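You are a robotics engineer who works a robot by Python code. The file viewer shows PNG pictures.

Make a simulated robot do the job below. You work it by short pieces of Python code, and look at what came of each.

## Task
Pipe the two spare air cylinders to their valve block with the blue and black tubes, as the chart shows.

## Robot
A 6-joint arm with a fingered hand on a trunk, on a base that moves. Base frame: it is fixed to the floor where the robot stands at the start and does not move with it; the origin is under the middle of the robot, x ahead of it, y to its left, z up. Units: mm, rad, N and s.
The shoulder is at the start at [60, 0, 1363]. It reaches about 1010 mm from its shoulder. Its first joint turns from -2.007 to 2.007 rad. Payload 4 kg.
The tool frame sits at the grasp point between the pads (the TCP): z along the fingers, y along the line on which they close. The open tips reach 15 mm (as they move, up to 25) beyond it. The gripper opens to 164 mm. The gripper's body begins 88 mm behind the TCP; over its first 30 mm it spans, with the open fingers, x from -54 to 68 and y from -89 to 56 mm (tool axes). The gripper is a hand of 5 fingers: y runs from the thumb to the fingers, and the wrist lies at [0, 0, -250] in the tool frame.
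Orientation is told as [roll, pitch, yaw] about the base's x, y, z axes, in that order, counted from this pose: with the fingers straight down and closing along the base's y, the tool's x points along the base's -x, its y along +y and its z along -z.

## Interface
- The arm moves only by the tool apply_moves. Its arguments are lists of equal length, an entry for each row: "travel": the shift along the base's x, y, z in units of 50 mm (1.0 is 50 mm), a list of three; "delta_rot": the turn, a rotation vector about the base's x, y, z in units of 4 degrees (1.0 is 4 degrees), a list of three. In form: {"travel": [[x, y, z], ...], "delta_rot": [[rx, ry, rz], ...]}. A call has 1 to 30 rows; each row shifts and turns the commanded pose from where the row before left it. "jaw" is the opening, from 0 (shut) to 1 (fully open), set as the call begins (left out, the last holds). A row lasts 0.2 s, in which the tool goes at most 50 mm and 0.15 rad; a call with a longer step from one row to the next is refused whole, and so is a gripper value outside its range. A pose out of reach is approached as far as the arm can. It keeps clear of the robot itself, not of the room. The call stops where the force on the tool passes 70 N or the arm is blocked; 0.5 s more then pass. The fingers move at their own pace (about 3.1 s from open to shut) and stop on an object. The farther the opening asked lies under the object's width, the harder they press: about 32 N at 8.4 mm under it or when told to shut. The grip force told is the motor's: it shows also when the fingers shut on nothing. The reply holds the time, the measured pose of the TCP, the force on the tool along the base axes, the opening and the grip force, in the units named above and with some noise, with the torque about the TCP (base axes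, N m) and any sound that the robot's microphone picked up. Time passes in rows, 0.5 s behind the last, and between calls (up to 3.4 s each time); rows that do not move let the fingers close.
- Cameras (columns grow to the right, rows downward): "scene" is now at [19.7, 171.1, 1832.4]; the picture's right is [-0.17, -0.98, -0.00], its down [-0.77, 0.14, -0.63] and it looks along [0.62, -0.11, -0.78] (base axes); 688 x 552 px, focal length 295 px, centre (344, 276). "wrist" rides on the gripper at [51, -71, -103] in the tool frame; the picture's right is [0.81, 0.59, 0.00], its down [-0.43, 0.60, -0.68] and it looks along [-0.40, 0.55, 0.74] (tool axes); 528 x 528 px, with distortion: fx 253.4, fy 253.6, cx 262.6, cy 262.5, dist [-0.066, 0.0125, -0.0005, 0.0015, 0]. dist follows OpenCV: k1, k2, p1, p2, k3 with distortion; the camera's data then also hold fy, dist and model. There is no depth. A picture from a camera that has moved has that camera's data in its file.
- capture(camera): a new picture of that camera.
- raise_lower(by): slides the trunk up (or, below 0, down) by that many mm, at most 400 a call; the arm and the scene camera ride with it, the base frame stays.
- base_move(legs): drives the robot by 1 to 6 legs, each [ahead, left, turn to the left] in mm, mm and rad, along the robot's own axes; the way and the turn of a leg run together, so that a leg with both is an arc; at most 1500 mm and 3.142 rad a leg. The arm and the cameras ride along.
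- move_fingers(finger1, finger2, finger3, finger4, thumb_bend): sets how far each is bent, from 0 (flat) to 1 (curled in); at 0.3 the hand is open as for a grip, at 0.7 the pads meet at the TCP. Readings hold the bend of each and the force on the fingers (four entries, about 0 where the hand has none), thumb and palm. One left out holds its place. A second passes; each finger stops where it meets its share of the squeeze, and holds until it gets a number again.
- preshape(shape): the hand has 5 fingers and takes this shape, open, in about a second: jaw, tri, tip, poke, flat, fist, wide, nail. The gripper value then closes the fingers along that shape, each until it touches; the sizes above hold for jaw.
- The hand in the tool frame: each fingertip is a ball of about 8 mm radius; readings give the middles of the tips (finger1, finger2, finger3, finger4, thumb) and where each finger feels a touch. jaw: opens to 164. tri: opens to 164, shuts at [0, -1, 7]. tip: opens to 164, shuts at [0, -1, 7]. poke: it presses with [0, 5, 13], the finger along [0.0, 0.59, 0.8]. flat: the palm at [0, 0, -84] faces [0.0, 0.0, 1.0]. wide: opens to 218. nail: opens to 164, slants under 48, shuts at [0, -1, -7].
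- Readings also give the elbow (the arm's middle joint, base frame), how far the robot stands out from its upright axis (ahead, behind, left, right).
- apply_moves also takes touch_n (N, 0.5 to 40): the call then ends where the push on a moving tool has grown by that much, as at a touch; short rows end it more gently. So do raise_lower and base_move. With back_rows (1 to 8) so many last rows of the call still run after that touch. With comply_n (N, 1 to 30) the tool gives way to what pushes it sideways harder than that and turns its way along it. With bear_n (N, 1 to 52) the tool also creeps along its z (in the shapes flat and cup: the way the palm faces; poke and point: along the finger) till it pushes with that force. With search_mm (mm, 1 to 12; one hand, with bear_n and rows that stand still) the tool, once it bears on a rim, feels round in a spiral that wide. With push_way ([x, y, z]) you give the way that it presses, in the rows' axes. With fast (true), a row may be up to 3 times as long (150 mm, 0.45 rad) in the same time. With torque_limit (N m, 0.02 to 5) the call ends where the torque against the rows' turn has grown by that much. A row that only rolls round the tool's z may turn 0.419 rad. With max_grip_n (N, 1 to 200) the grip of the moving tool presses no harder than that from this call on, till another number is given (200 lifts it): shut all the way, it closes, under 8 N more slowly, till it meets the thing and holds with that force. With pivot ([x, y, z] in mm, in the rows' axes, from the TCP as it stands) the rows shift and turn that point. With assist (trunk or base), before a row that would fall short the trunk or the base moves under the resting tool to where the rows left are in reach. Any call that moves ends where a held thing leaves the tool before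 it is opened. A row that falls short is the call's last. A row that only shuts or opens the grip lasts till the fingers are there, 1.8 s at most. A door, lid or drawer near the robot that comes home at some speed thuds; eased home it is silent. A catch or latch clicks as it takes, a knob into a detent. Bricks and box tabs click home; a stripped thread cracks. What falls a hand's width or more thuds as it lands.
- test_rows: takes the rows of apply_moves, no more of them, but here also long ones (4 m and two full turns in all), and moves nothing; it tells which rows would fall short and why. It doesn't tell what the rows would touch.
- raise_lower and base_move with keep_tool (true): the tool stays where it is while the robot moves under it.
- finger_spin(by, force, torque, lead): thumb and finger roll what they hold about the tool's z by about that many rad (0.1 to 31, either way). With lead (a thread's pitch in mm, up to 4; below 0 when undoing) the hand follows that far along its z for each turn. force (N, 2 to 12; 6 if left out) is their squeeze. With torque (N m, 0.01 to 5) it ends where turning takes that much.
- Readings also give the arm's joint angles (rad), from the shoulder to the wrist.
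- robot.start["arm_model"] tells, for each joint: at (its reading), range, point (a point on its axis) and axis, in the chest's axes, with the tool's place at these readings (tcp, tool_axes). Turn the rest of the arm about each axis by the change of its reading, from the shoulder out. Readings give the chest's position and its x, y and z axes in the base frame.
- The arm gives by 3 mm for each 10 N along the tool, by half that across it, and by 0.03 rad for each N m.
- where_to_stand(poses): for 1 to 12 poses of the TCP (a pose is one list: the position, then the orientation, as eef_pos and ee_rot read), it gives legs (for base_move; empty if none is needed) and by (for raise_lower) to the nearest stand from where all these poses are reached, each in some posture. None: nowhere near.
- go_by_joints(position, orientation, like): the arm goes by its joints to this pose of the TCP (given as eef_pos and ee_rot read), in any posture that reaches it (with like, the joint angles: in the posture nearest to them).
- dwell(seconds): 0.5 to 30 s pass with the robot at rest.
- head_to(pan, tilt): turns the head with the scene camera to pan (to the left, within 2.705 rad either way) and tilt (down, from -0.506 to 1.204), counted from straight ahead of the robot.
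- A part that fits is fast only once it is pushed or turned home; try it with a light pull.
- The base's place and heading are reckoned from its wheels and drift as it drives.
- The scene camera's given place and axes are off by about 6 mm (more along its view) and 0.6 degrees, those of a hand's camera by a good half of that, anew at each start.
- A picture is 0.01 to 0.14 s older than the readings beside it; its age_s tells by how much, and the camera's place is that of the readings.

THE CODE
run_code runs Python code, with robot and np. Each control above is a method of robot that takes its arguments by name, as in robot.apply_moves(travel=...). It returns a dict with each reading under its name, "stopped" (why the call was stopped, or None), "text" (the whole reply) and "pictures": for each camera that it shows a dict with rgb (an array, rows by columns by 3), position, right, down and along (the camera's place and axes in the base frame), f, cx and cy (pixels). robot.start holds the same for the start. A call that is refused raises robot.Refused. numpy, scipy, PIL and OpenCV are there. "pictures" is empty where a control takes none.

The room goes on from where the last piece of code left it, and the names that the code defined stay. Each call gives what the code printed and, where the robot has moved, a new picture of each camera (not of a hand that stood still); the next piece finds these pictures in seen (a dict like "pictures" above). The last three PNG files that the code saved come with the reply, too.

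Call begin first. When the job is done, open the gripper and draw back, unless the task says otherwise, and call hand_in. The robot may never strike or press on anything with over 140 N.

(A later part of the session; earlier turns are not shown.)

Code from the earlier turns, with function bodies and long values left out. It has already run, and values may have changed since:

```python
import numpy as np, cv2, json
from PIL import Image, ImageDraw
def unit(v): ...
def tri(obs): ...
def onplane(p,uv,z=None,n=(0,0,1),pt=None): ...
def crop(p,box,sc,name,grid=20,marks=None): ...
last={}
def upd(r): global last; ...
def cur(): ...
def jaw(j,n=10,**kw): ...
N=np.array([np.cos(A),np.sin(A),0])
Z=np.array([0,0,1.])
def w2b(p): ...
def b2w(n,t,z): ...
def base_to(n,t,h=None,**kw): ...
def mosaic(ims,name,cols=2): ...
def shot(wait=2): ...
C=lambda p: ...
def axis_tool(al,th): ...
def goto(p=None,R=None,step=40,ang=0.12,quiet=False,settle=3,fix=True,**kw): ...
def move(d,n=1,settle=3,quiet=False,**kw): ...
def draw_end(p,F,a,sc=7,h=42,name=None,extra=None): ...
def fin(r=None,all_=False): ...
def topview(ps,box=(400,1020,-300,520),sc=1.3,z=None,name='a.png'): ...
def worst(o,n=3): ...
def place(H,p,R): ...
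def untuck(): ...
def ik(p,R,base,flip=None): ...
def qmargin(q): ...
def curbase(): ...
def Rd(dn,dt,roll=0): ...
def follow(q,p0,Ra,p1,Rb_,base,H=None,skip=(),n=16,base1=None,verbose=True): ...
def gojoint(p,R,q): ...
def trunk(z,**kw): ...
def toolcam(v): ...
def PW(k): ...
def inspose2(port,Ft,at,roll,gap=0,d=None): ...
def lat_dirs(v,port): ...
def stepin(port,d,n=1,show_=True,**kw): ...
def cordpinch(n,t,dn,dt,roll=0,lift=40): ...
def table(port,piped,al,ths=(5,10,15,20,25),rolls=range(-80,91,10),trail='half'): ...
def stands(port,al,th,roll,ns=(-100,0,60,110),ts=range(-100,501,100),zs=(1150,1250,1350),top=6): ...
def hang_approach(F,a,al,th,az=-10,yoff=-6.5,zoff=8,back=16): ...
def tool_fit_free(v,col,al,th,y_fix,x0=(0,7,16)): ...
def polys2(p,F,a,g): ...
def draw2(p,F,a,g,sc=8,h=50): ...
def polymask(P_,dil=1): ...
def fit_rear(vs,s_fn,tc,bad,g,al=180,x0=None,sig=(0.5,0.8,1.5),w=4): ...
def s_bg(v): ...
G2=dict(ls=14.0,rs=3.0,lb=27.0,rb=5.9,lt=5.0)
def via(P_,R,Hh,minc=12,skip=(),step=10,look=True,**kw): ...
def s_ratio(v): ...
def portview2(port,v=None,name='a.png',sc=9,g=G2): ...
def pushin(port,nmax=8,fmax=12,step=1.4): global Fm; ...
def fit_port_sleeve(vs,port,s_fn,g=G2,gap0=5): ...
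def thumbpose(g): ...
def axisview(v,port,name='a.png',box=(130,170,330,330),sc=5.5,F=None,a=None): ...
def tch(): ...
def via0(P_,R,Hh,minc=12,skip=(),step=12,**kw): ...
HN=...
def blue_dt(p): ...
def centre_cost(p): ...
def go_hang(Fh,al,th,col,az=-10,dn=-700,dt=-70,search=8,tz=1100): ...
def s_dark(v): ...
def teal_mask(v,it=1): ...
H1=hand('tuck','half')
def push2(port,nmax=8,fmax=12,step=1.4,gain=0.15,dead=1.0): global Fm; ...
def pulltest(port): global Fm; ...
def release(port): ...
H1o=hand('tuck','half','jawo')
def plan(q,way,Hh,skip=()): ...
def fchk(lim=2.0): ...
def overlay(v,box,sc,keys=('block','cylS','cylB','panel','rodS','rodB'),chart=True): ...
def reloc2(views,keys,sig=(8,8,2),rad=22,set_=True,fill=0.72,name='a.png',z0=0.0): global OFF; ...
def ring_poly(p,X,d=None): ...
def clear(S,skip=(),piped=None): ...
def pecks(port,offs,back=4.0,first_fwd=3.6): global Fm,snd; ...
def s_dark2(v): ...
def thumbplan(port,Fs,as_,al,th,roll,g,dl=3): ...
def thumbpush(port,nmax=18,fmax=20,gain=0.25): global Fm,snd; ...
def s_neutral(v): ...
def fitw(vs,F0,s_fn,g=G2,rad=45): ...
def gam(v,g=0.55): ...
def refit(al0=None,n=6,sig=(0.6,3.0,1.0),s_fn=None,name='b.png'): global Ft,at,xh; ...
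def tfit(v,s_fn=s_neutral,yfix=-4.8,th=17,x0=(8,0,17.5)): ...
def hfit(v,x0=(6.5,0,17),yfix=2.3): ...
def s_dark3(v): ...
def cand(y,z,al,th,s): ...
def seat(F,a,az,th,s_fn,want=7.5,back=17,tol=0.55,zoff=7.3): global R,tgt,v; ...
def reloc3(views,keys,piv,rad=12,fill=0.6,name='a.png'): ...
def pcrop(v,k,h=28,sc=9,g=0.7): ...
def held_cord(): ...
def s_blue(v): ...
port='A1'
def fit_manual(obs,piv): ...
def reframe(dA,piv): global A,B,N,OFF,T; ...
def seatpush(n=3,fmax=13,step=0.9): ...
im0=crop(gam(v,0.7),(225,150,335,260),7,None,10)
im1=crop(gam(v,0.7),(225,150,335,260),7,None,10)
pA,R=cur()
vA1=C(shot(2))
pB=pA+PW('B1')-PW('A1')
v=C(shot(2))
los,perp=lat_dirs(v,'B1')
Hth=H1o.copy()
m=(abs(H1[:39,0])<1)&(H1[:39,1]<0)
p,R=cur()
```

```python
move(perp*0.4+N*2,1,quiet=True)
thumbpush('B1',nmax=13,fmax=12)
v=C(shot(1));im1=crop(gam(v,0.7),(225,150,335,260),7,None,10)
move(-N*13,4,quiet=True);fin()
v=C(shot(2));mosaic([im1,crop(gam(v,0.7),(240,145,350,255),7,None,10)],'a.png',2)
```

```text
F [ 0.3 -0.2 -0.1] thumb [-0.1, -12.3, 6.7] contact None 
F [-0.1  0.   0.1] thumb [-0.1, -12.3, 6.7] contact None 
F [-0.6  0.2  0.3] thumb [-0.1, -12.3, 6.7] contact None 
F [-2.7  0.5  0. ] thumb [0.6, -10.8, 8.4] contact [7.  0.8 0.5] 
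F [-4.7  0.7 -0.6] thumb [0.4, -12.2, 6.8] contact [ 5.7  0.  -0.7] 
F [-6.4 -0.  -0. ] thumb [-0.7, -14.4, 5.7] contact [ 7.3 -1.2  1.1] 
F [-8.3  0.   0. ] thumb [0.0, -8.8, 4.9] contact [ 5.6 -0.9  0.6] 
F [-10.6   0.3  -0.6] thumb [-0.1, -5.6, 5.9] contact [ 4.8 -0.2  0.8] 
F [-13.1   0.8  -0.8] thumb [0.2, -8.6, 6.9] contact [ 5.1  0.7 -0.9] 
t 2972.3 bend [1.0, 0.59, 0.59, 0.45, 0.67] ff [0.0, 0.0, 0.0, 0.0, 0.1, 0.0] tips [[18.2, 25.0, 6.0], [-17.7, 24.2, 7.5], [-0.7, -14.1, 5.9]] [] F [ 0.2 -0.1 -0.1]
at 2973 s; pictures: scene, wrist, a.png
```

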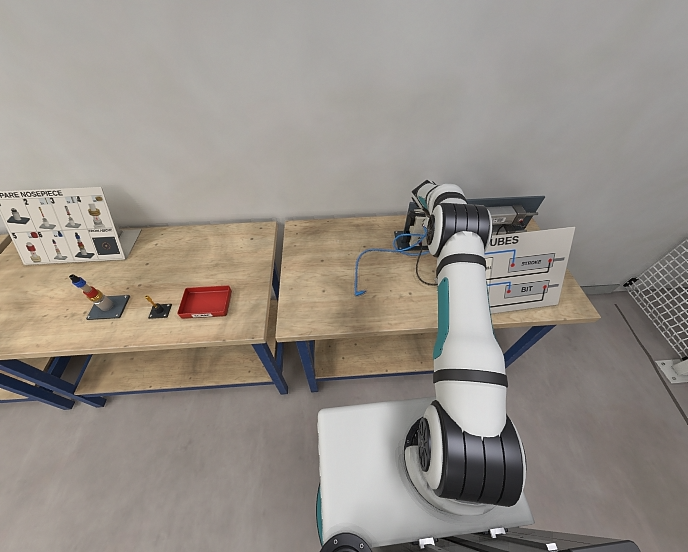

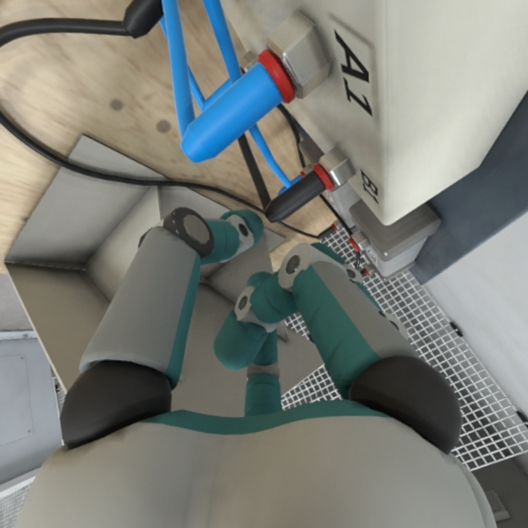

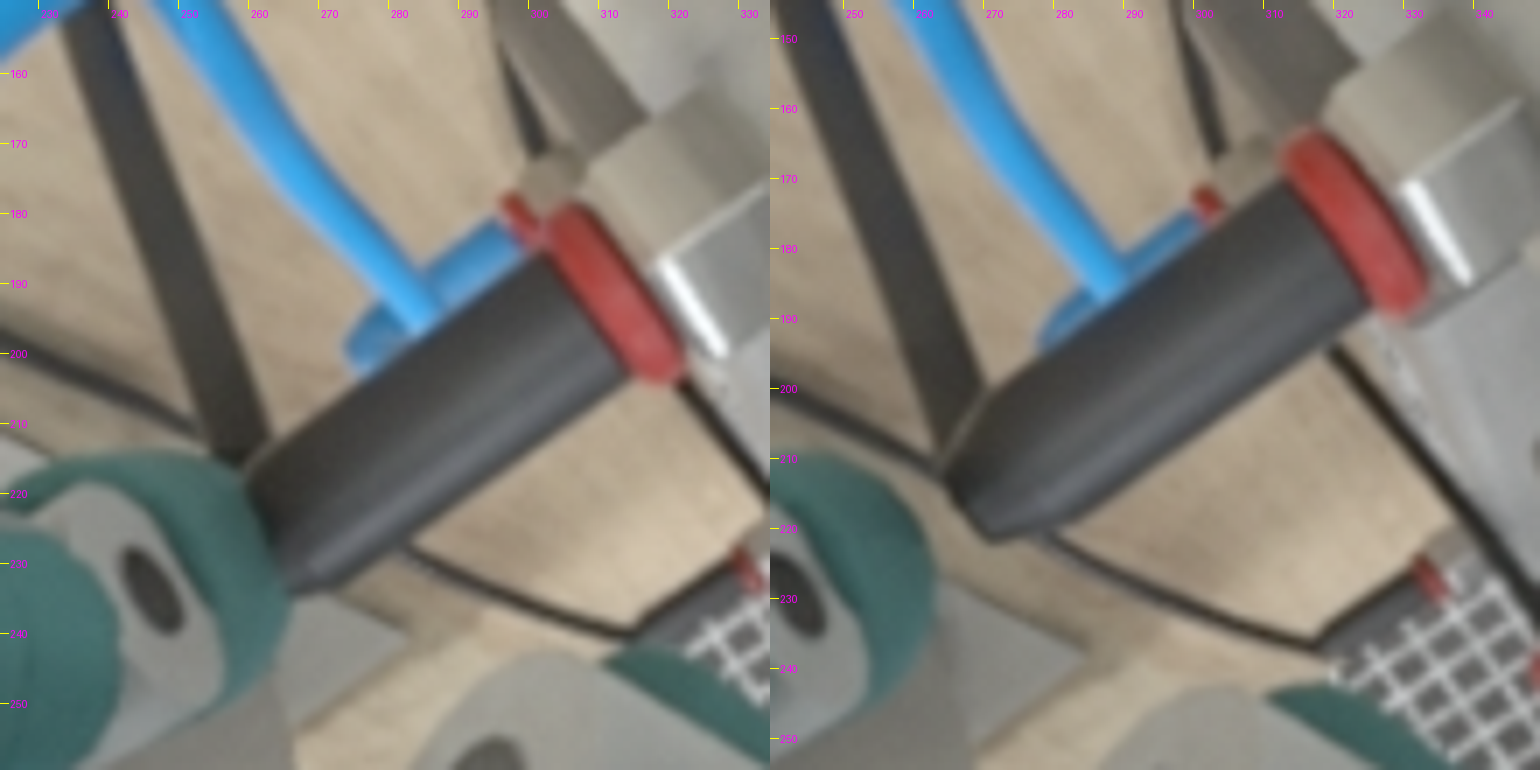

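```python
p,R=cur()
via0(p-N*5-R[:,2]*40,R,Hth,skip=('B1',),minc=5,step=8)
via0(b2w(680,-100,1130),R,Hth,minc=10,step=15)
via0(b2w(620,80,1190),R,Hth,minc=10,step=20)
BJ=PW('A1')-N*33
R=Rd(-1,0.1,0);p=b2w(560,170,1190)
q=[x for x in ik(p,R,curbase()) if x[5]>0][0];print(q,qmargin(q))
gojoint(p,R,q)
untuck();upd(robot.preshape(shape='nail'));jaw(16/164,14,max_grip_n=5);fin(all_=True)
base_to(-60,130,keep_tool=True);trunk(1250,keep_tool=True)
goto(b2w(660,230,1040),R);v1=C(shot(2))
goto(b2w(620,220,970),R);v2=C(shot(2))
topview([v1,v2],box=(460,820,0,340),sc=2.2)
```

```text
q [ 0.19  1.09  0.    1.07  2.41 -0.85 -1.31] margin 0.45 jump 0.01 [('A1', 7.0), ('block', 30.6), ('sol1', 38.1)]
  q [ 0.1   0.93  0.    1.19  2.43 -0.93 -1.27] margin 0.43 jump 0.01 [('B1', 25.5), ('A1', 29.3), ('block', 50.6)]
  q [-0.18  0.72  0.    1.39  2.46 -1.09 -1.05] margin 0.32 jump 0.02 [('chart2', 72.7), ('A1', 86.6), ('block', 96.8)]
[-0.12  0.6   0.    1.47  0.    1.07 -1.3 ] 0.342392969622092
pos(b) [ 561.2  171.1 1190.4] F(b) [-0.   0.3  0.1] T [ 0.    0.02 -0.06] stop None q [-0.13  0.59  0.    1.48  0.    1.07 -1.3 ]
t 2996.4 bend [0.0, 0.72, 0.72, 0.0, 0.6] ff [0.0, 0.0, 0.0, 0.0, 0.0, 0.0] tips [[113.0, -37.6, -11.2], [9.0, 13.5, -7.7], [-8.9, 13.0, -7.8], [-110.9, -35.7, -9.1], [0.3, -15.6, -7.1]] [] F [ 0.2 -0.  -0. ] 
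base (array([-59.44, 130.94]), 0.061) None tcp [ 560.31  169.52 1189.7 ]
pos(b) [ 660.8  229.3 1039.3] F(b) [ 0.4  0.  -0.2] T [-0.01  0.01  0.01] stop None q [-0.15  0.86  0.    1.22 -0.    1.07 -1.32]
pos(b) [621.  219.9 969.9] F(b) [-0.2  0.2 -0. ] T [-0.01 -0.02 -0.01] stop None q [-0.14  0.86  0.    1.42  0.    0.87 -1.34]
at 3007 s; pictures: scene, wrist, a.png
```

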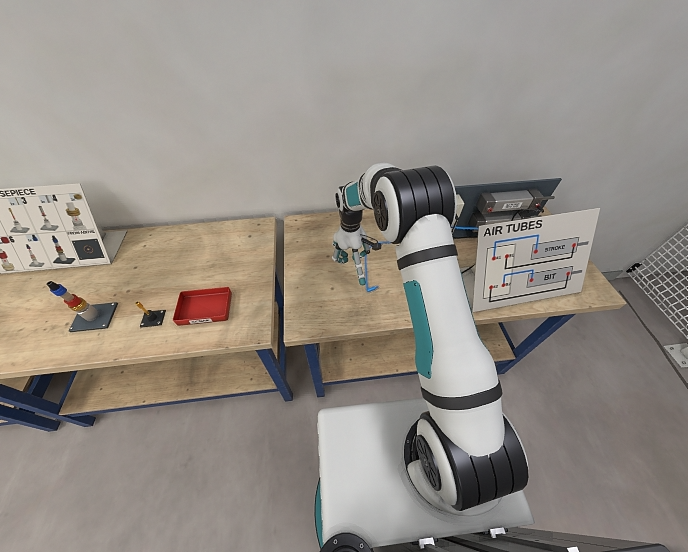

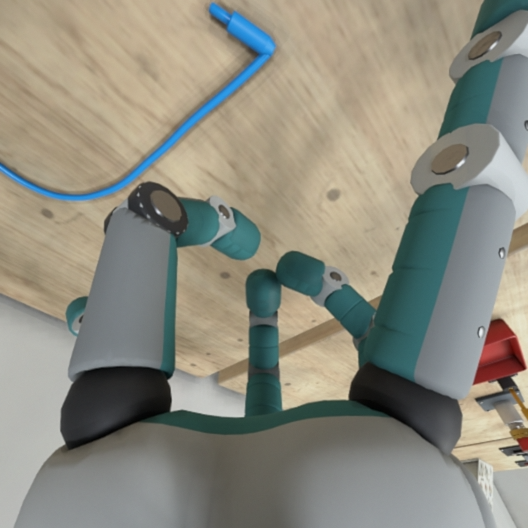

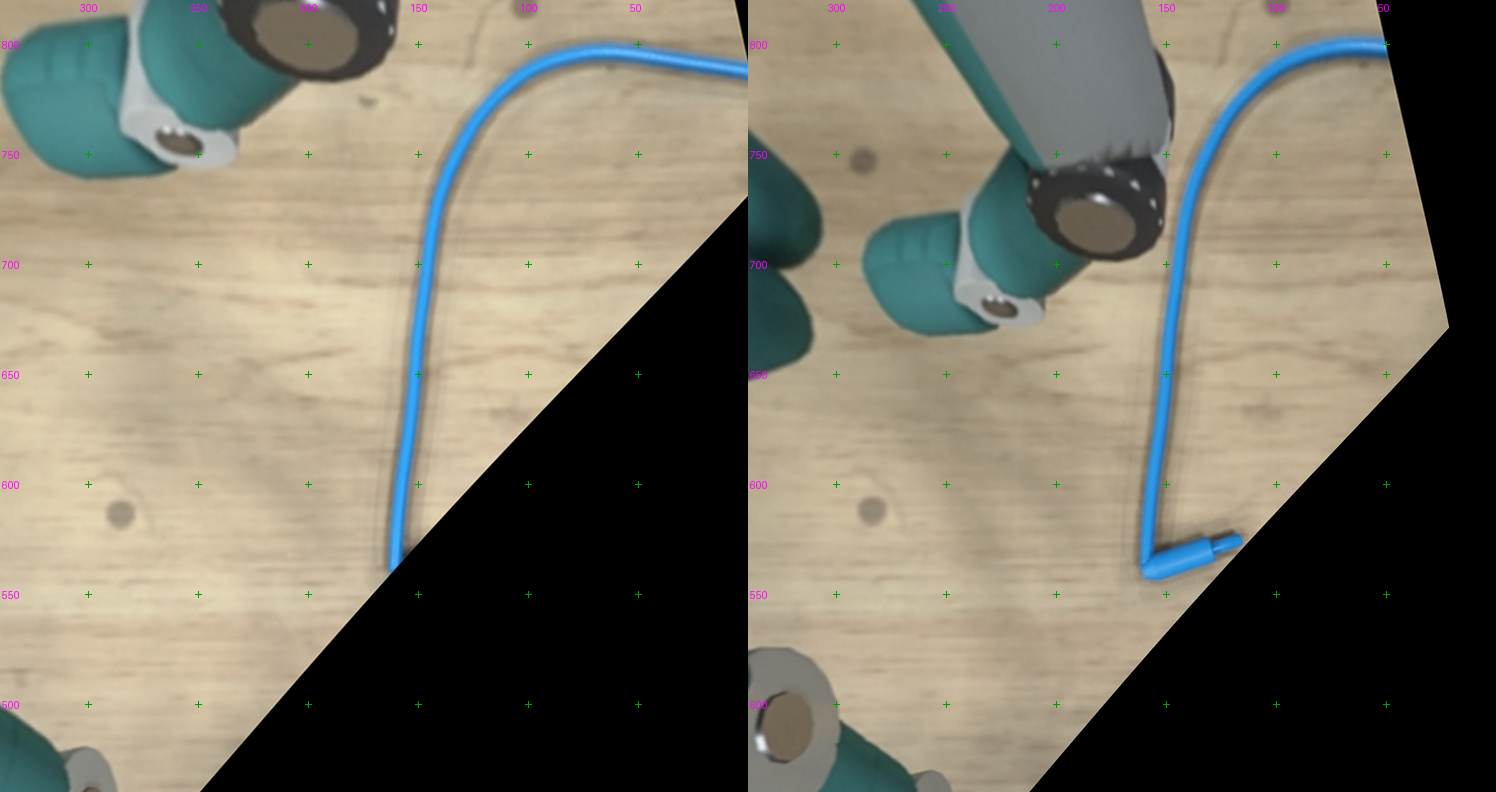

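```python
import inspect
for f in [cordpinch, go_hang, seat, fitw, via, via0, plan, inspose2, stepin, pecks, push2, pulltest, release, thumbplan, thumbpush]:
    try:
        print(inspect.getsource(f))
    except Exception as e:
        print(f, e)
```

```text
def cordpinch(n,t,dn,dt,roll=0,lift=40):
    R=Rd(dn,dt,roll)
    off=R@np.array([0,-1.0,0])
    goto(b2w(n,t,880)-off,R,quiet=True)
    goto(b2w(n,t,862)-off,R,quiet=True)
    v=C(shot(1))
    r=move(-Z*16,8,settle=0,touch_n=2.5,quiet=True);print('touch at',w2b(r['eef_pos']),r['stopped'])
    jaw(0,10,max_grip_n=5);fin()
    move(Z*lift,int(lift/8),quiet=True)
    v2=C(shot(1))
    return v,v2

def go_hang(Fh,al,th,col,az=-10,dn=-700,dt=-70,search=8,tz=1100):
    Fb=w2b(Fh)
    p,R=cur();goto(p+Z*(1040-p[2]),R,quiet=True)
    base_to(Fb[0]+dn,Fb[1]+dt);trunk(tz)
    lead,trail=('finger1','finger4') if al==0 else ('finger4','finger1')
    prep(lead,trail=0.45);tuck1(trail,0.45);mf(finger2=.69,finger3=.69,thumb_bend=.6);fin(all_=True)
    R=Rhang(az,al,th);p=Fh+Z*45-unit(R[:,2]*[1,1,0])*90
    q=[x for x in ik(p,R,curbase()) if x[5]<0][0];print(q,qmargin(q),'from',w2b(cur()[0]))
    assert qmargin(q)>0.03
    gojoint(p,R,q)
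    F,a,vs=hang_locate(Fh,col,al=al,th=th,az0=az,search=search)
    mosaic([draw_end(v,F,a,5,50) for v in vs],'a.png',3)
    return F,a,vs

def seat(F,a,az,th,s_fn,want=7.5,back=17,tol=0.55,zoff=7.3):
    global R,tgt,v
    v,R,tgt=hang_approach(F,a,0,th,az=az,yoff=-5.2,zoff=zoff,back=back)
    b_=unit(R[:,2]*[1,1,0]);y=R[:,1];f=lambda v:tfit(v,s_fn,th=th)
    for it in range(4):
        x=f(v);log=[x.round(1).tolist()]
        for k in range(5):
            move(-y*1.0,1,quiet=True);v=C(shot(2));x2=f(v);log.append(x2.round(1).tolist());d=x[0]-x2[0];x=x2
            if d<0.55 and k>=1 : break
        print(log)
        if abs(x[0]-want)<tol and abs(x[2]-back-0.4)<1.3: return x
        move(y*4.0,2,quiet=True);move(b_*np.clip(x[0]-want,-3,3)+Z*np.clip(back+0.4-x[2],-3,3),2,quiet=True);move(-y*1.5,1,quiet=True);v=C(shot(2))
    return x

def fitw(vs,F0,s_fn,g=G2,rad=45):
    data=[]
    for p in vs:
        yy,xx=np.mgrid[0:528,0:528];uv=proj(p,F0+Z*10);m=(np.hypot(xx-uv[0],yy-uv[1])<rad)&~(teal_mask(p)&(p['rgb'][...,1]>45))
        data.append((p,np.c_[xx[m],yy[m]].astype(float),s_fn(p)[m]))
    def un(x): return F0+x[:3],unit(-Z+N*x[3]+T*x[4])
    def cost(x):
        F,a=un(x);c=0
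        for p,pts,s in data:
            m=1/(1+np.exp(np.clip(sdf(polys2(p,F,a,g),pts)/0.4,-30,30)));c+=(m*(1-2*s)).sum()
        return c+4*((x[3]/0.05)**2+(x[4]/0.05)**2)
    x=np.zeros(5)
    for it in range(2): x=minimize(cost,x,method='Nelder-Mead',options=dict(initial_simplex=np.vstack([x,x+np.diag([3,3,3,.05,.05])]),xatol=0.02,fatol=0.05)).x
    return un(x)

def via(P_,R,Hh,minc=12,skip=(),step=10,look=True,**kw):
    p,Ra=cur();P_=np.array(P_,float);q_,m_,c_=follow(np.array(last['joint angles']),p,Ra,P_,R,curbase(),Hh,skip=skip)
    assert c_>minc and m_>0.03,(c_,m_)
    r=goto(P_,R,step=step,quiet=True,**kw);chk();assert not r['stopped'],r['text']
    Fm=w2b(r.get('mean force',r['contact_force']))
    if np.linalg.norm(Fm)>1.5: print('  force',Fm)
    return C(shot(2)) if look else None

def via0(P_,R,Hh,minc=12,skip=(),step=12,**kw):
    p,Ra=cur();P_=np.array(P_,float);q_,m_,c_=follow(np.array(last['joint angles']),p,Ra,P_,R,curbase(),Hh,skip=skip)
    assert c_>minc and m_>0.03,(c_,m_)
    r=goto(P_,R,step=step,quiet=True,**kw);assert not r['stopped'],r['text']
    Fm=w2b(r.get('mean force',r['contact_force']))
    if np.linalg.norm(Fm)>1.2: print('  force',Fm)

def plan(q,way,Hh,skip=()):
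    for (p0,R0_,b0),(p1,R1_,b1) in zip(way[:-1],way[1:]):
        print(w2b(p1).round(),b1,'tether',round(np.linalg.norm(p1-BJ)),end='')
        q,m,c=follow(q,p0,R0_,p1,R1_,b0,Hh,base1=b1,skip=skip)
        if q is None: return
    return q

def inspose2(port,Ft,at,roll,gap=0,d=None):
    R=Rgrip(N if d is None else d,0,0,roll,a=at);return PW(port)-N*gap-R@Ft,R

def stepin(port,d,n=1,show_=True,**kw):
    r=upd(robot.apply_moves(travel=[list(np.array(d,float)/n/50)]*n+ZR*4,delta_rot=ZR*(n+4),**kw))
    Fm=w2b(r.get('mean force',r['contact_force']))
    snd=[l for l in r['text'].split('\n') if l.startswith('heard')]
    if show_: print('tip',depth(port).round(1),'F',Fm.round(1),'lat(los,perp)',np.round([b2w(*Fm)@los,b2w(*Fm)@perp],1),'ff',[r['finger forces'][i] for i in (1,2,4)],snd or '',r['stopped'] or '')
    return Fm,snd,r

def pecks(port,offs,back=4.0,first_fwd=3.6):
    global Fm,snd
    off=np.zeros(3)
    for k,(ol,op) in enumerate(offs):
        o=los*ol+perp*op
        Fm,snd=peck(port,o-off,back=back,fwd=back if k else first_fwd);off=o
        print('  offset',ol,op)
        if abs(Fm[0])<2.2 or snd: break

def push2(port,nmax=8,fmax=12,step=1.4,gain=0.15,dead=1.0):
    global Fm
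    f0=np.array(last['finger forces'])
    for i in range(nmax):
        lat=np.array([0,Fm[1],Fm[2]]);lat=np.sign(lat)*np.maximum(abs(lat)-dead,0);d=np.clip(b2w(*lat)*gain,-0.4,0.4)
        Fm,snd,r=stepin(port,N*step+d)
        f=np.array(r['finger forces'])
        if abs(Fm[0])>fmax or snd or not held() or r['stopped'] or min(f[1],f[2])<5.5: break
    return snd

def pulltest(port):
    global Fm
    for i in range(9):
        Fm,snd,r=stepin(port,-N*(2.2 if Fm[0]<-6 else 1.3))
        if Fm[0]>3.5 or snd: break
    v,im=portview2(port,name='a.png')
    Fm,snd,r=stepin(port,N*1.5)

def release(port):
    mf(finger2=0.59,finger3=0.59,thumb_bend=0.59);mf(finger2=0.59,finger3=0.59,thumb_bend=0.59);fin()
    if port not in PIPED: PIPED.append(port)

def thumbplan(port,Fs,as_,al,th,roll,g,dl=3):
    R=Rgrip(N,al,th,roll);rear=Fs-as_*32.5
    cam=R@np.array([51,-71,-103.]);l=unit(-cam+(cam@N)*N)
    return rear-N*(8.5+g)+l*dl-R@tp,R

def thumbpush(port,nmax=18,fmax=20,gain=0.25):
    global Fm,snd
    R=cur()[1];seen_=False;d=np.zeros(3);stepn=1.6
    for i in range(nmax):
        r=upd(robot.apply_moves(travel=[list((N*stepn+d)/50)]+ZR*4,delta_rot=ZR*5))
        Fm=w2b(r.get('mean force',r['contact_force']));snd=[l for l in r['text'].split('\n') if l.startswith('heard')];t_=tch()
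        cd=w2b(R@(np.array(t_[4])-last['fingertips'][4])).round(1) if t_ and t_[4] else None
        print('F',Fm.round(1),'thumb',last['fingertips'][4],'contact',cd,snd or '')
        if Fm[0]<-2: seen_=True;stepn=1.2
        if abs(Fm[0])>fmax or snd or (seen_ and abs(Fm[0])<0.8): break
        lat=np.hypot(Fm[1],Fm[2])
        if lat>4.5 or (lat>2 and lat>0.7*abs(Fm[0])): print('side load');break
at 3007 s; pictures: none, as the robot has not moved
```

```python
print(w2b(cur()[0]), last.get('opening'), curbase())
v0=C(shot(1))
v,v2=cordpinch(612,155,-1,0.1,0,48)
mosaic([gam(v0)['rgb'] if isinstance(gam(v0),dict) else gam(v0), v['rgb'], v2['rgb']],'a.png',3)
```

```text
[620.97 219.81 969.8 ] 15.9 (np.float64(-57.68083884936738), np.float64(133.227177518828), -0.007000000000000006, np.float64(1251.6))
touch at [612.09 155.67 850.6 ] stopped in row 7: the force on the tool changed by as much as was asked; the commanded pose now lies on the row's line, as far along as the tool got
t 3014.7 bend [0.13, 0.73, 0.73, 0.14, 0.64] ff [3.5, 0.0, 0.1, 3.3, 0.0, 0.0] tips [[6.6, 8.3, -4.7], [-7.2, 7.4, -5.1], [0.1, -9.0, -4.9]] ['touch: [[102.9, -32.5, 2.9], -, -, [-103.0, -33.7, 4.1], -]'] F [-0.5 -0.2  4.4] 
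Traceback (most recent call last):
  File "code315", line 4, in <module>
    mosaic([gam(v0)['rgb'] if isinstance(gam(v0),dict) else gam(v0), v['rgb'], v2['rgb']],'a.png',3)
    ~~~~~~^^^^^^^^^^^^^^^^^^^^^^^^^^^^^^^^^^^^^^^^^^^^^^^^^^^^^^^^^^^^^^^^^^^^^^^^^^^^^^^^^^^^^^^^^^
  File "code14", line 3, in mosaic
    w=max(i.width for i in ims);h=max(i.height for i in ims);rws=(len(ims)+cols-1)//cols
  File "code14", line 3, in <genexpr>
    w=max(i.width for i in ims);h=max(i.height for i in ims);rws=(len(ims)+cols-1)//cols
          ^^^^^^^
AttributeError: 'numpy.ndarray' object has no attribute 'width'
at 3017 s; pictures: scene, wrist
```

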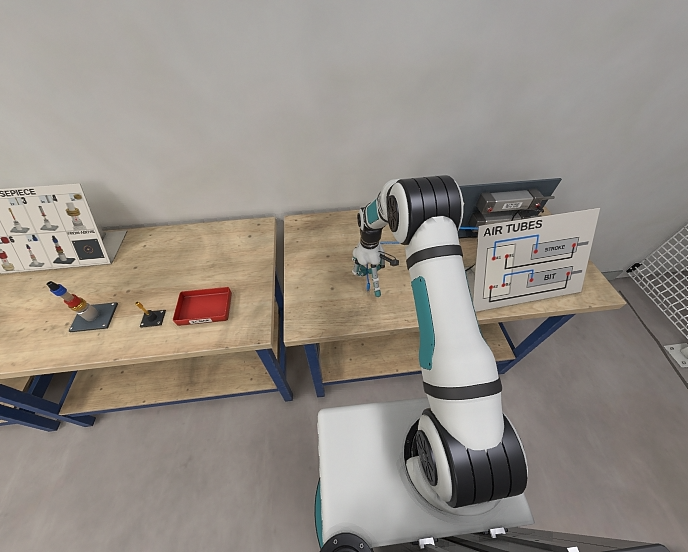

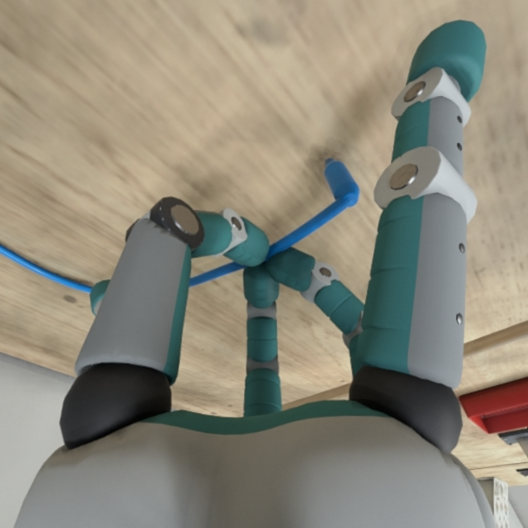

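```python
print(w2b(BJ), w2b(cur()[0]), fin())
pts=np.array([w2b(BJ),[795,60,870],[750,120,853],[700,144,852],[612,155,852]])
print(np.linalg.norm(np.diff(pts,axis=0),axis=1).sum(), np.linalg.norm(w2b(BJ)-[420,100,861]))
```

```text
t 3016.8 bend [0.17, 0.73, 0.73, 0.18, 0.65] ff [0.0, 0.1, 0.0, 0.0, 0.1, 0.0] tips [[6.6, 8.3, -4.7], [-7.2, 7.4, -5.1], [0.1, -9.0, -4.9]] [] F [ 0.6  0.3 -0.4] 
[ 717.05 -120.28 1021.75] [611.99 157.18 898.6 ] None
469.2625428636527 403.23948944470885
at 3017 s; pictures: none, as the robot has not moved
```

```python
R=Rd(-1,0.1,0)
q=np.array(last['joint angles'])
p0=cur()[0]
print(follow(q,p0,R,b2w(420,105,898),R,curbase(),HN))
goto(b2w(520,130,900),R,step=12,quiet=True);fin()
va=C(shot(1))
goto(b2w(420,105,900),R,step=10,quiet=True);fin()
vb=C(shot(1))
mosaic([Image.fromarray(x['rgb']) for x in (va,vb)],'a.png',2)
```

```text
q [ 0.06  0.64  0.    2.15  0.    0.36 -1.53] margin 0.42 jump 0.06 [('table', 47.5), ('plate', 164.3), ('sol2', 177.6)]
(array([ 0.06,  0.64,  0.  ,  2.15,  0.  ,  0.36, -1.53]), np.float64(0.42027133933328287), np.float64(47.5))
t 3020.0 bend [0.18, 0.73, 0.73, 0.18, 0.65] ff [0.0, 0.0, 0.0, 0.0, 0.0, 0.0] tips [[6.6, 8.3, -4.7], [-7.2, 7.4, -5.1], [0.1, -9.0, -4.9]] [] F [-0.1  0.1 -0.4] 
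t 3024.1 bend [0.17, 0.73, 0.73, 0.18, 0.65] ff [0.0, 0.0, 0.1, 0.1, 0.0, 0.1] tips [[6.6, 8.3, -4.7], [-7.2, 7.4, -5.1], [0.1, -9.0, -4.9]] [] F [ 0.2  0.  -0. ]
at 3024 s; pictures: scene, wrist, a.png
```

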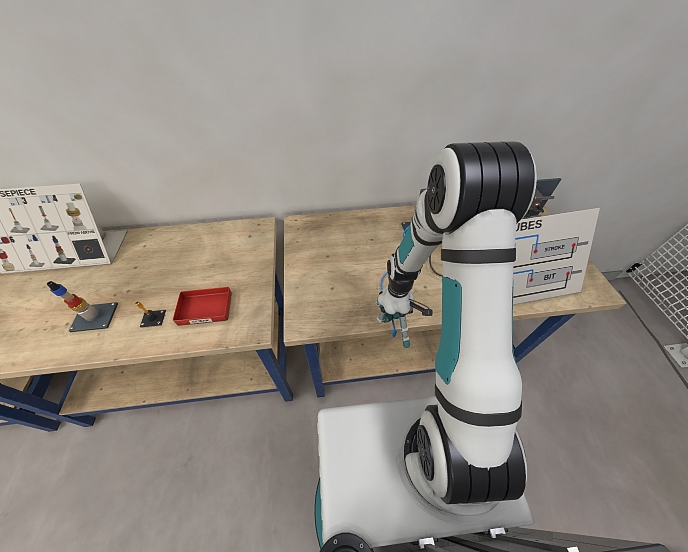

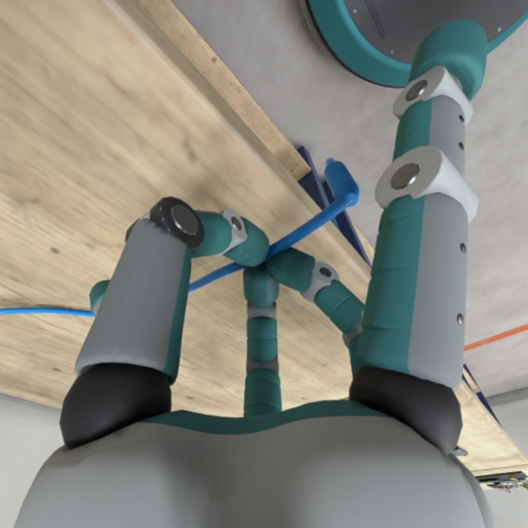

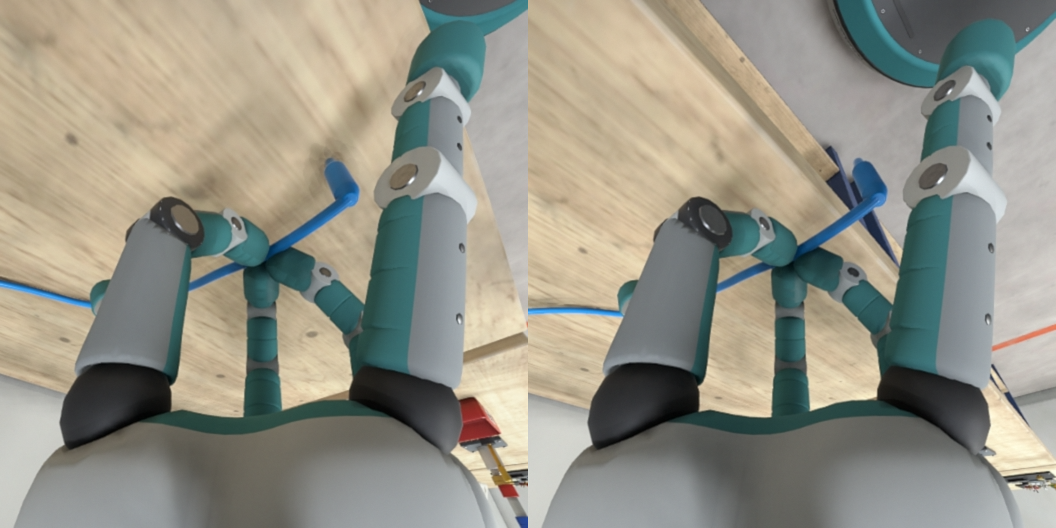

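```python
goto(b2w(420,105,861),R,step=6,quiet=True,touch_n=4);fin()
jaw(40/164,8);fin()
goto(b2w(420,105,940),R,step=8,quiet=True)
goto(b2w(410,150,950),R,quiet=True);v1=C(shot(2))
goto(b2w(360,155,930),R,quiet=True);v2=C(shot(2))
mosaic([Image.fromarray(x['rgb']) for x in (v1,v2)],'a.png',2)
```

```text
t 3026.6 bend [0.17, 0.73, 0.73, 0.17, 0.65] ff [0.0, 0.0, 0.0, 0.0, 0.0, 0.0] tips [[6.6, 8.3, -4.7], [-7.2, 7.4, -5.1], [0.1, -9.0, -4.9]] [] F [ 0.1 -0.4 -0. ] 
t 3029.1 bend [0.0, 0.65, 0.65, 0.0, 0.54] ff [0.0, 0.0, 0.0, 0.1, 0.0, 0.0] tips [[16.3, 21.2, -6.6], [-17.5, 22.8, -7.8], [0.4, -27.1, -7.2]] [] F [-0.1 -0.2 -0.1]
at 3035 s; pictures: scene, wrist, a.png
```

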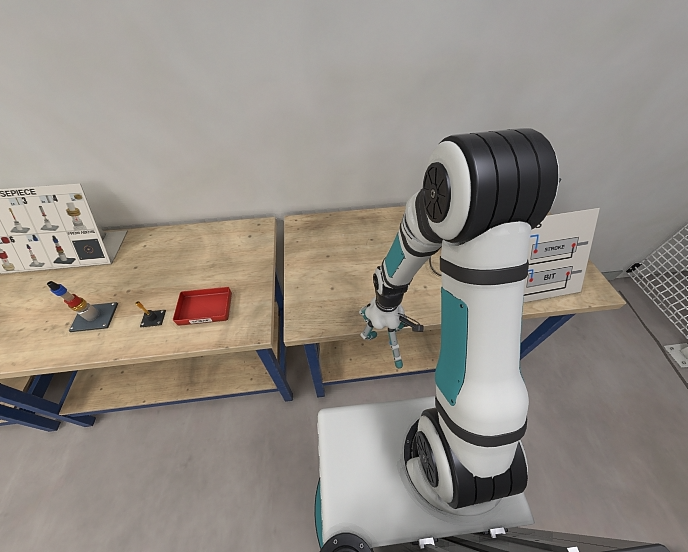

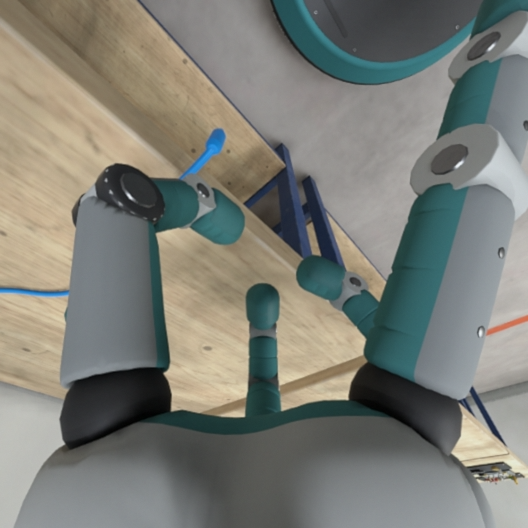

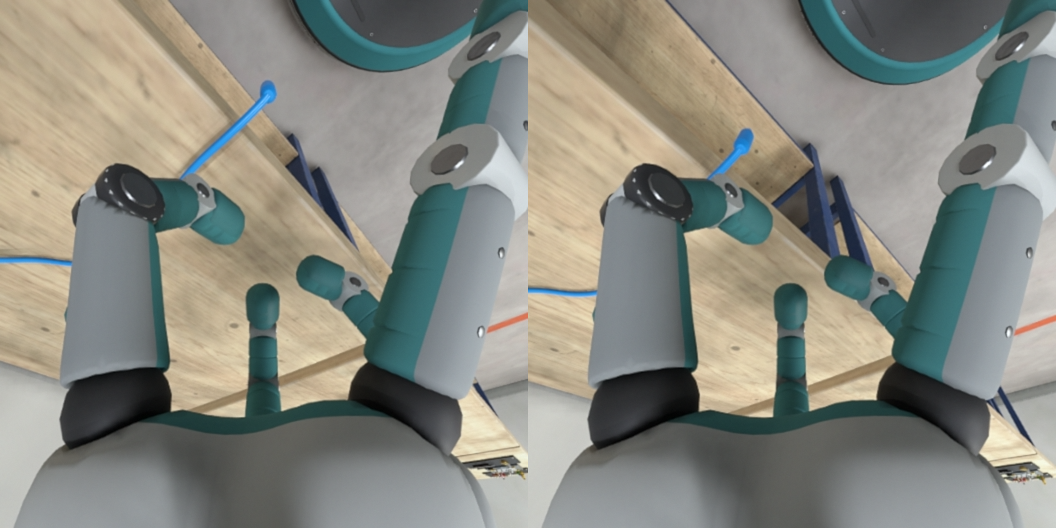

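```python
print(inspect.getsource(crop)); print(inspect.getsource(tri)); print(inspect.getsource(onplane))
mosaic([Image.fromarray(v1['rgb'][60:140,225:305]).resize((640,640),Image.BICUBIC),Image.fromarray(v2['rgb'][110:190,170:250]).resize((640,640),Image.BICUBIC)],'a.png',2)
```

```text
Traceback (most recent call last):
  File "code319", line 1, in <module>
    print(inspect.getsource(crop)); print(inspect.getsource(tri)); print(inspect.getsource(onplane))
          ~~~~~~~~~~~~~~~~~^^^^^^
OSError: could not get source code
at 3035 s; pictures: none, as the robot has not moved
```

```python
mosaic([Image.fromarray(v1['rgb'][60:140,225:305]).resize((640,640),Image.BICUBIC),Image.fromarray(v2['rgb'][110:190,170:250]).resize((640,640),Image.BICUBIC)],'a.png',2)
```

```text
at 3035 s; pictures: a.png
```

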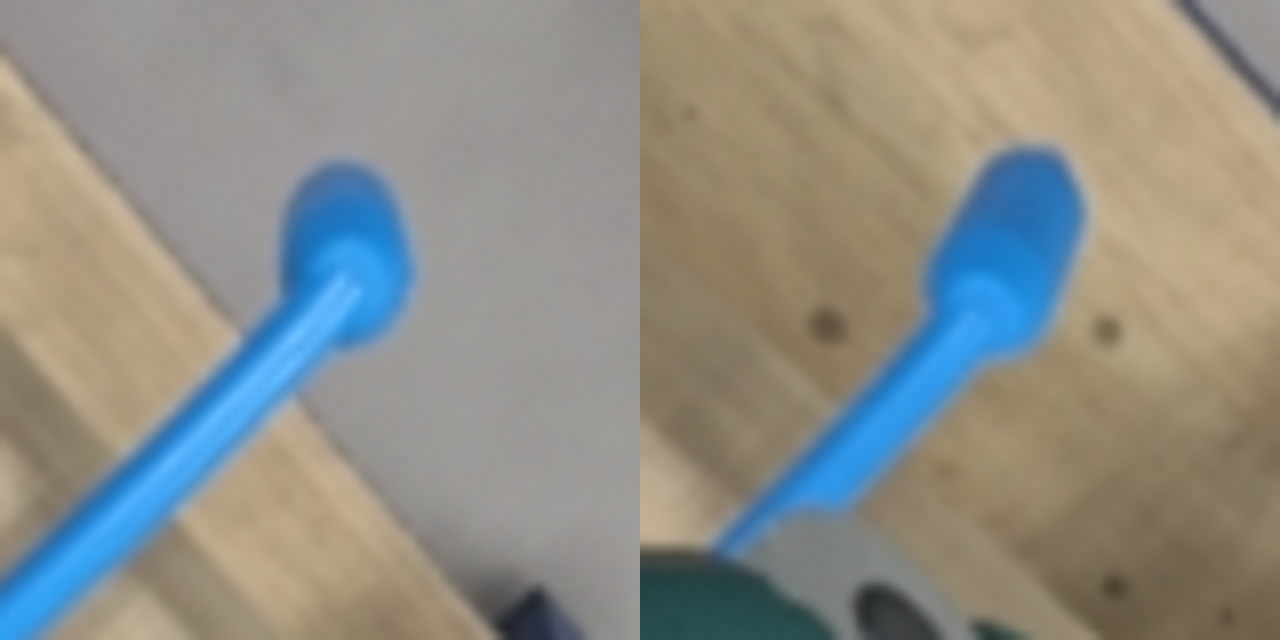

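```python
u1=(225+350/8-0.5,60+277/8-0.5);u2=(170+(977-640)/8-0.5,110+305/8-0.5)
res=tri([(v1,u1),(v2,u2)]);print(res)
X=res[0] if isinstance(res,tuple) else res
print(w2b(X))
c1=onplane(v1,(190,173),z=851);c2=onplane(v1,(230,133),z=851)
print(w2b(c1),w2b(c2))
d=w2b(c1-X);print('az',np.degrees(np.arctan2(d[1],d[0])))
```

```text
(array([358.33, 132.65, 852.3 ]), [0.4, 0.4])
[366.52 107.99 852.3 ]
[452.7 107.1 851. ] [404.98 108.22 851.  ]
az -0.5941627939959842
at 3035 s; pictures: none, as the robot has not moved
```

```python
AZ=-2
Fh=X-Z*36
F,a,vs=go_hang(Fh,0,17,'U',az=AZ,search=8)
F2,a2=fitw(vs,F,s_blue);print(w2b(F),w2b(F2),w2b(a2))
mosaic([draw_end(v,F2,a2,5,50) for v in vs],'b.png',3)
```

```text
base (array([-332.81,   33.19]), 0.062) None tcp [  88.12   59.15 1039.8 ]
t 3056.0 bend [1.0, 0.6, 0.6, 0.45, 0.6] ff [0.1, 0.0, 0.0, 0.1, 0.1, 0.0] tips [[-19.4, 5.9, -47.4], [17.2, 23.1, 5.8], [-16.8, 24.3, 7.3], [-56.5, -19.6, 7.0], [0.4, -29.1, 6.6]] [] F [-0.  -0.1 -0.1] 
t 3058.2 bend [1.0, 0.66, 0.67, 0.45, 0.6] ff [0.1, 0.0, 0.1, 0.1, 0.0, 0.0] tips [[-19.4, 5.9, -47.4], [9.0, 12.8, 8.0], [-8.0, 9.8, 7.4], [-56.5, -19.6, 7.0], [0.4, -29.1, 6.6]] [] F [-0.3  0.1  0.1] 
[-0.27  0.74  0.    2.37  0.3  -1.24 -1.58] 0.17849451956391182 from [ 88.9  60.2 888. ]
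pos(b) [276.7 111.9 861.2] F(b) [ 0.1 -0.   0.1] T [ 0.01 -0.    0.  ] stop None q [-0.27  0.73  0.    2.37  0.3  -1.23 -1.59]
hang F [365.61 107.3  819.94] [-0.02  0.   -1.  ]
[365.61 107.3  819.94] [365.86 107.28 819.53] [-0.02  0.   -1.  ]
at 3070 s; pictures: scene, wrist, a.png, b.png
```

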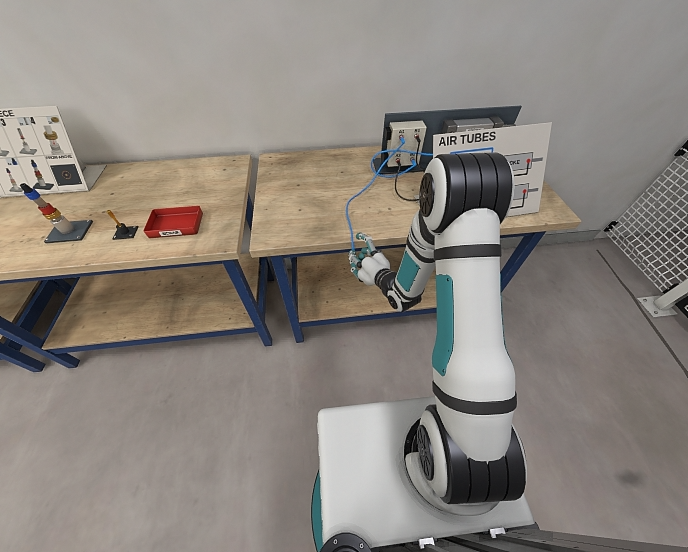

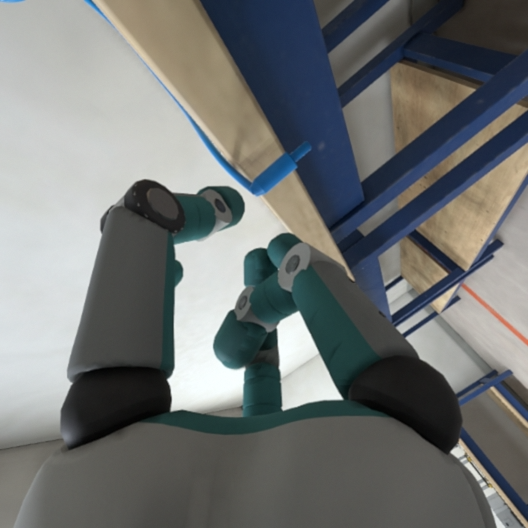

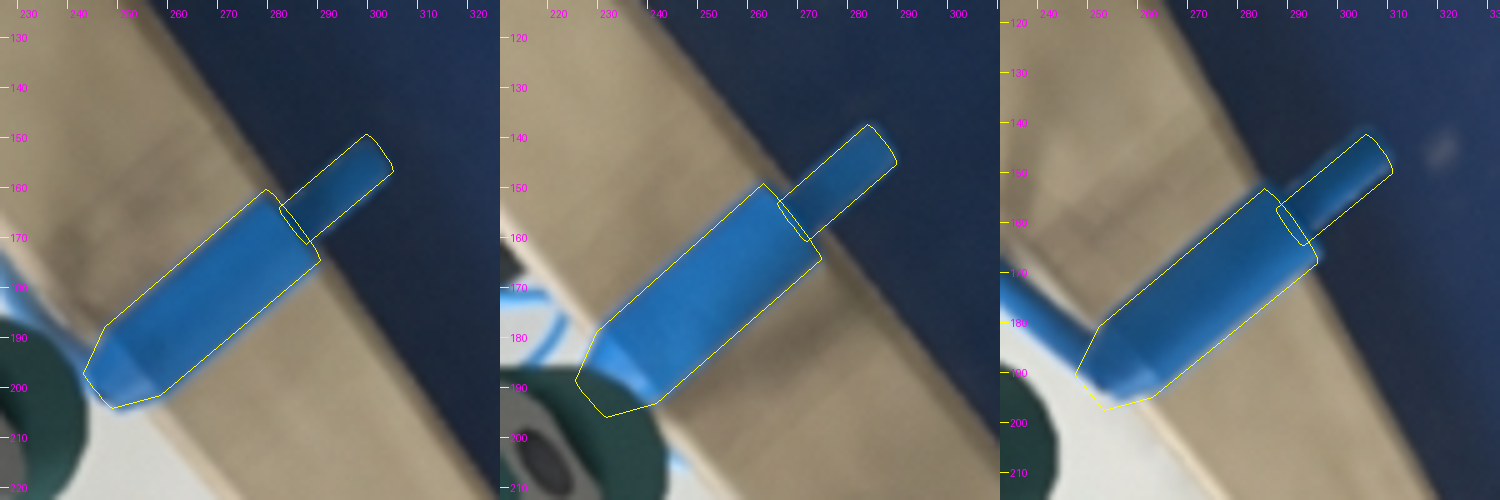

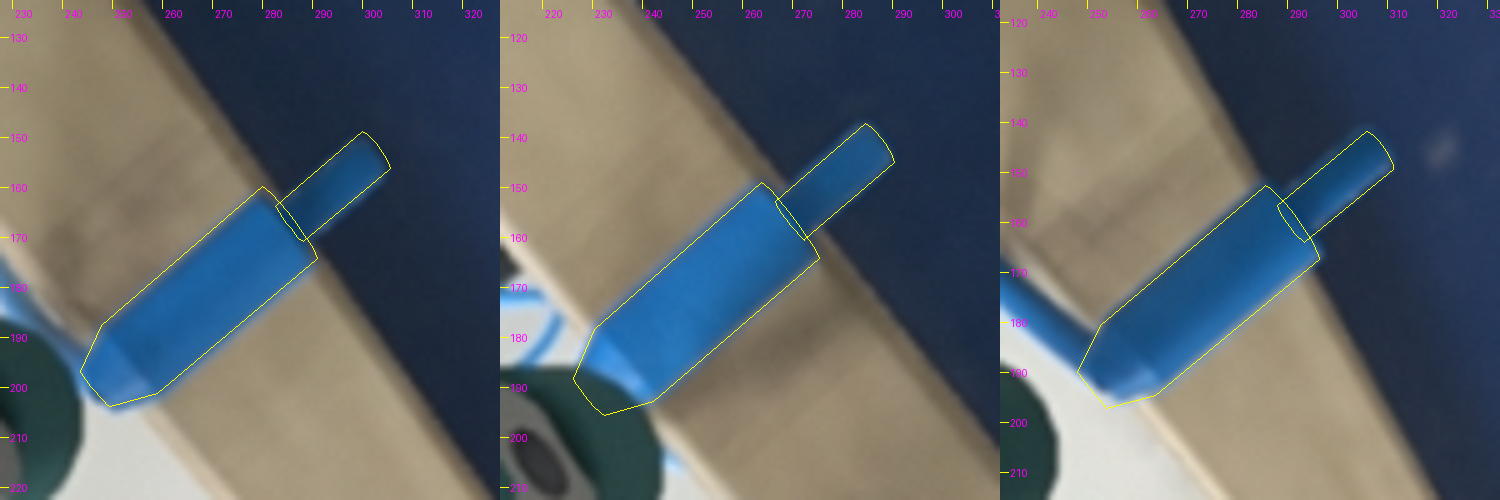

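```python
x=seat((F+F2)/2,a2,AZ,13,s_blue,want=7.5,tol=0.6);print(x)
aa=axis_tool(x[1],13)
draw2(toolcam(gam(v)),np.array([0,-4.8,x[0]])+aa*x[2],aa,G2,6,55).save('a.png')
```

```text
t 3071.3 bend [1.0, 0.68, 0.69, 0.45, 0.6] ff [0.0, 0.1, 0.0, 0.0, 0.1, 0.0] tips [[7.3, 8.7, 6.8], [-7.3, 8.3, 7.1], [0.4, -29.1, 6.6]] [] F [0.1 0.1 0.1] 
[[8.7, -2.7, 15.6], [9.7, -4.6, 15.1], [9.5, -6.5, 14.9]]
[[4.6, -0.5, 18.9], [4.9, -2.8, 18.5], [6.5, -5.4, 17.8]]
[[9.0, -0.2, 17.1], [7.6, -0.4, 17.3], [8.6, -2.8, 16.6]]
[[7.9, 0.1, 18.6], [6.1, -0.2, 18.8], [5.9, -1.9, 18.7]]
[ 5.92 -1.88 18.7 ]
at 3103 s; pictures: scene, wrist, a.png
```

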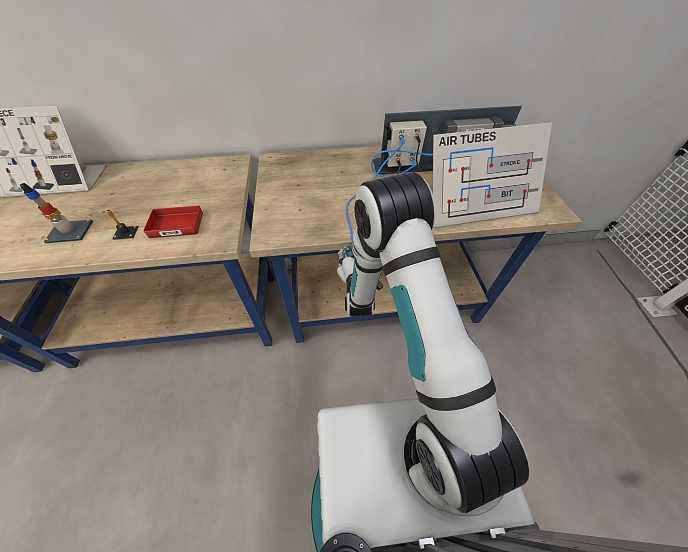

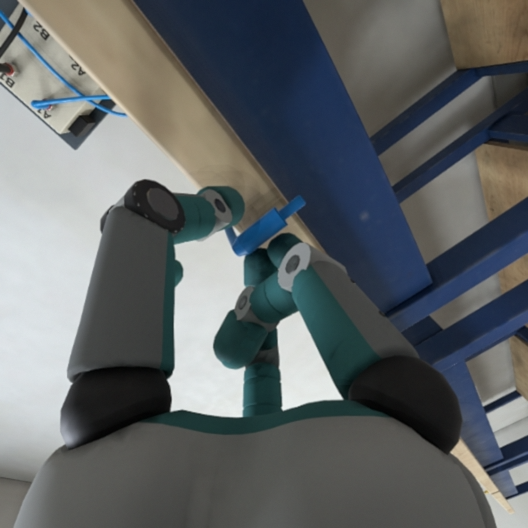

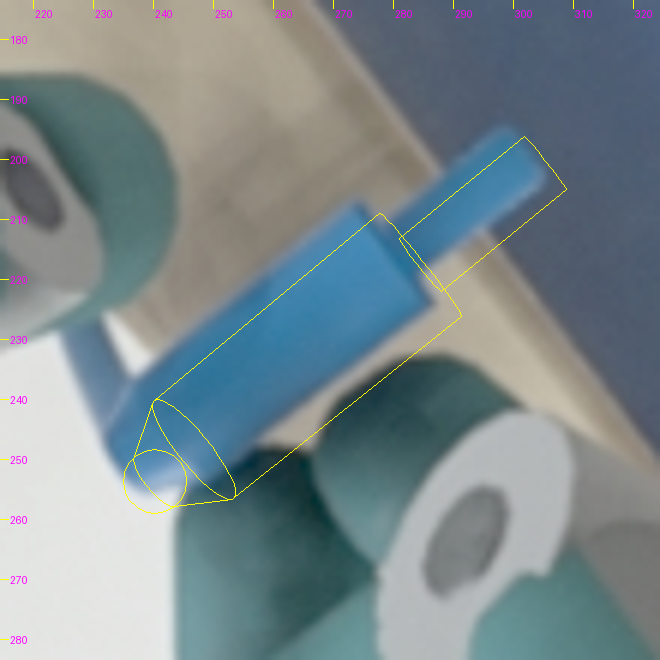

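```python
y=R[:,1];b_=unit(R[:,2]*[1,1,0])
ims=[]
def one():
    global v,x
    v=C(shot(2));x=tfit(v,s_blue,th=13);aa=axis_tool(x[1],13);print(x.round(1), w2b(cur()[0]))
    return draw2(toolcam(gam(v)),np.array([0,-4.8,x[0]])+aa*x[2],aa,G2,5,45)
ims.append(one())
for k in range(3):
    move(-y*1.0,1,quiet=True);ims.append(one())
mosaic(ims,'a.png',2)
```

```text
[11.9  0.  15.9] [359.06 116.67 838.8 ]
[ 8.6 -0.1 16.7] [360.13 114.8  839.3 ]
[ 7.7 -1.1 16.8] [360.01 114.5  839.5 ]
[ 7.9 -2.5 16.9] [360.38 112.47 838.6 ]
at 3108 s; pictures: scene, wrist, a.png
```

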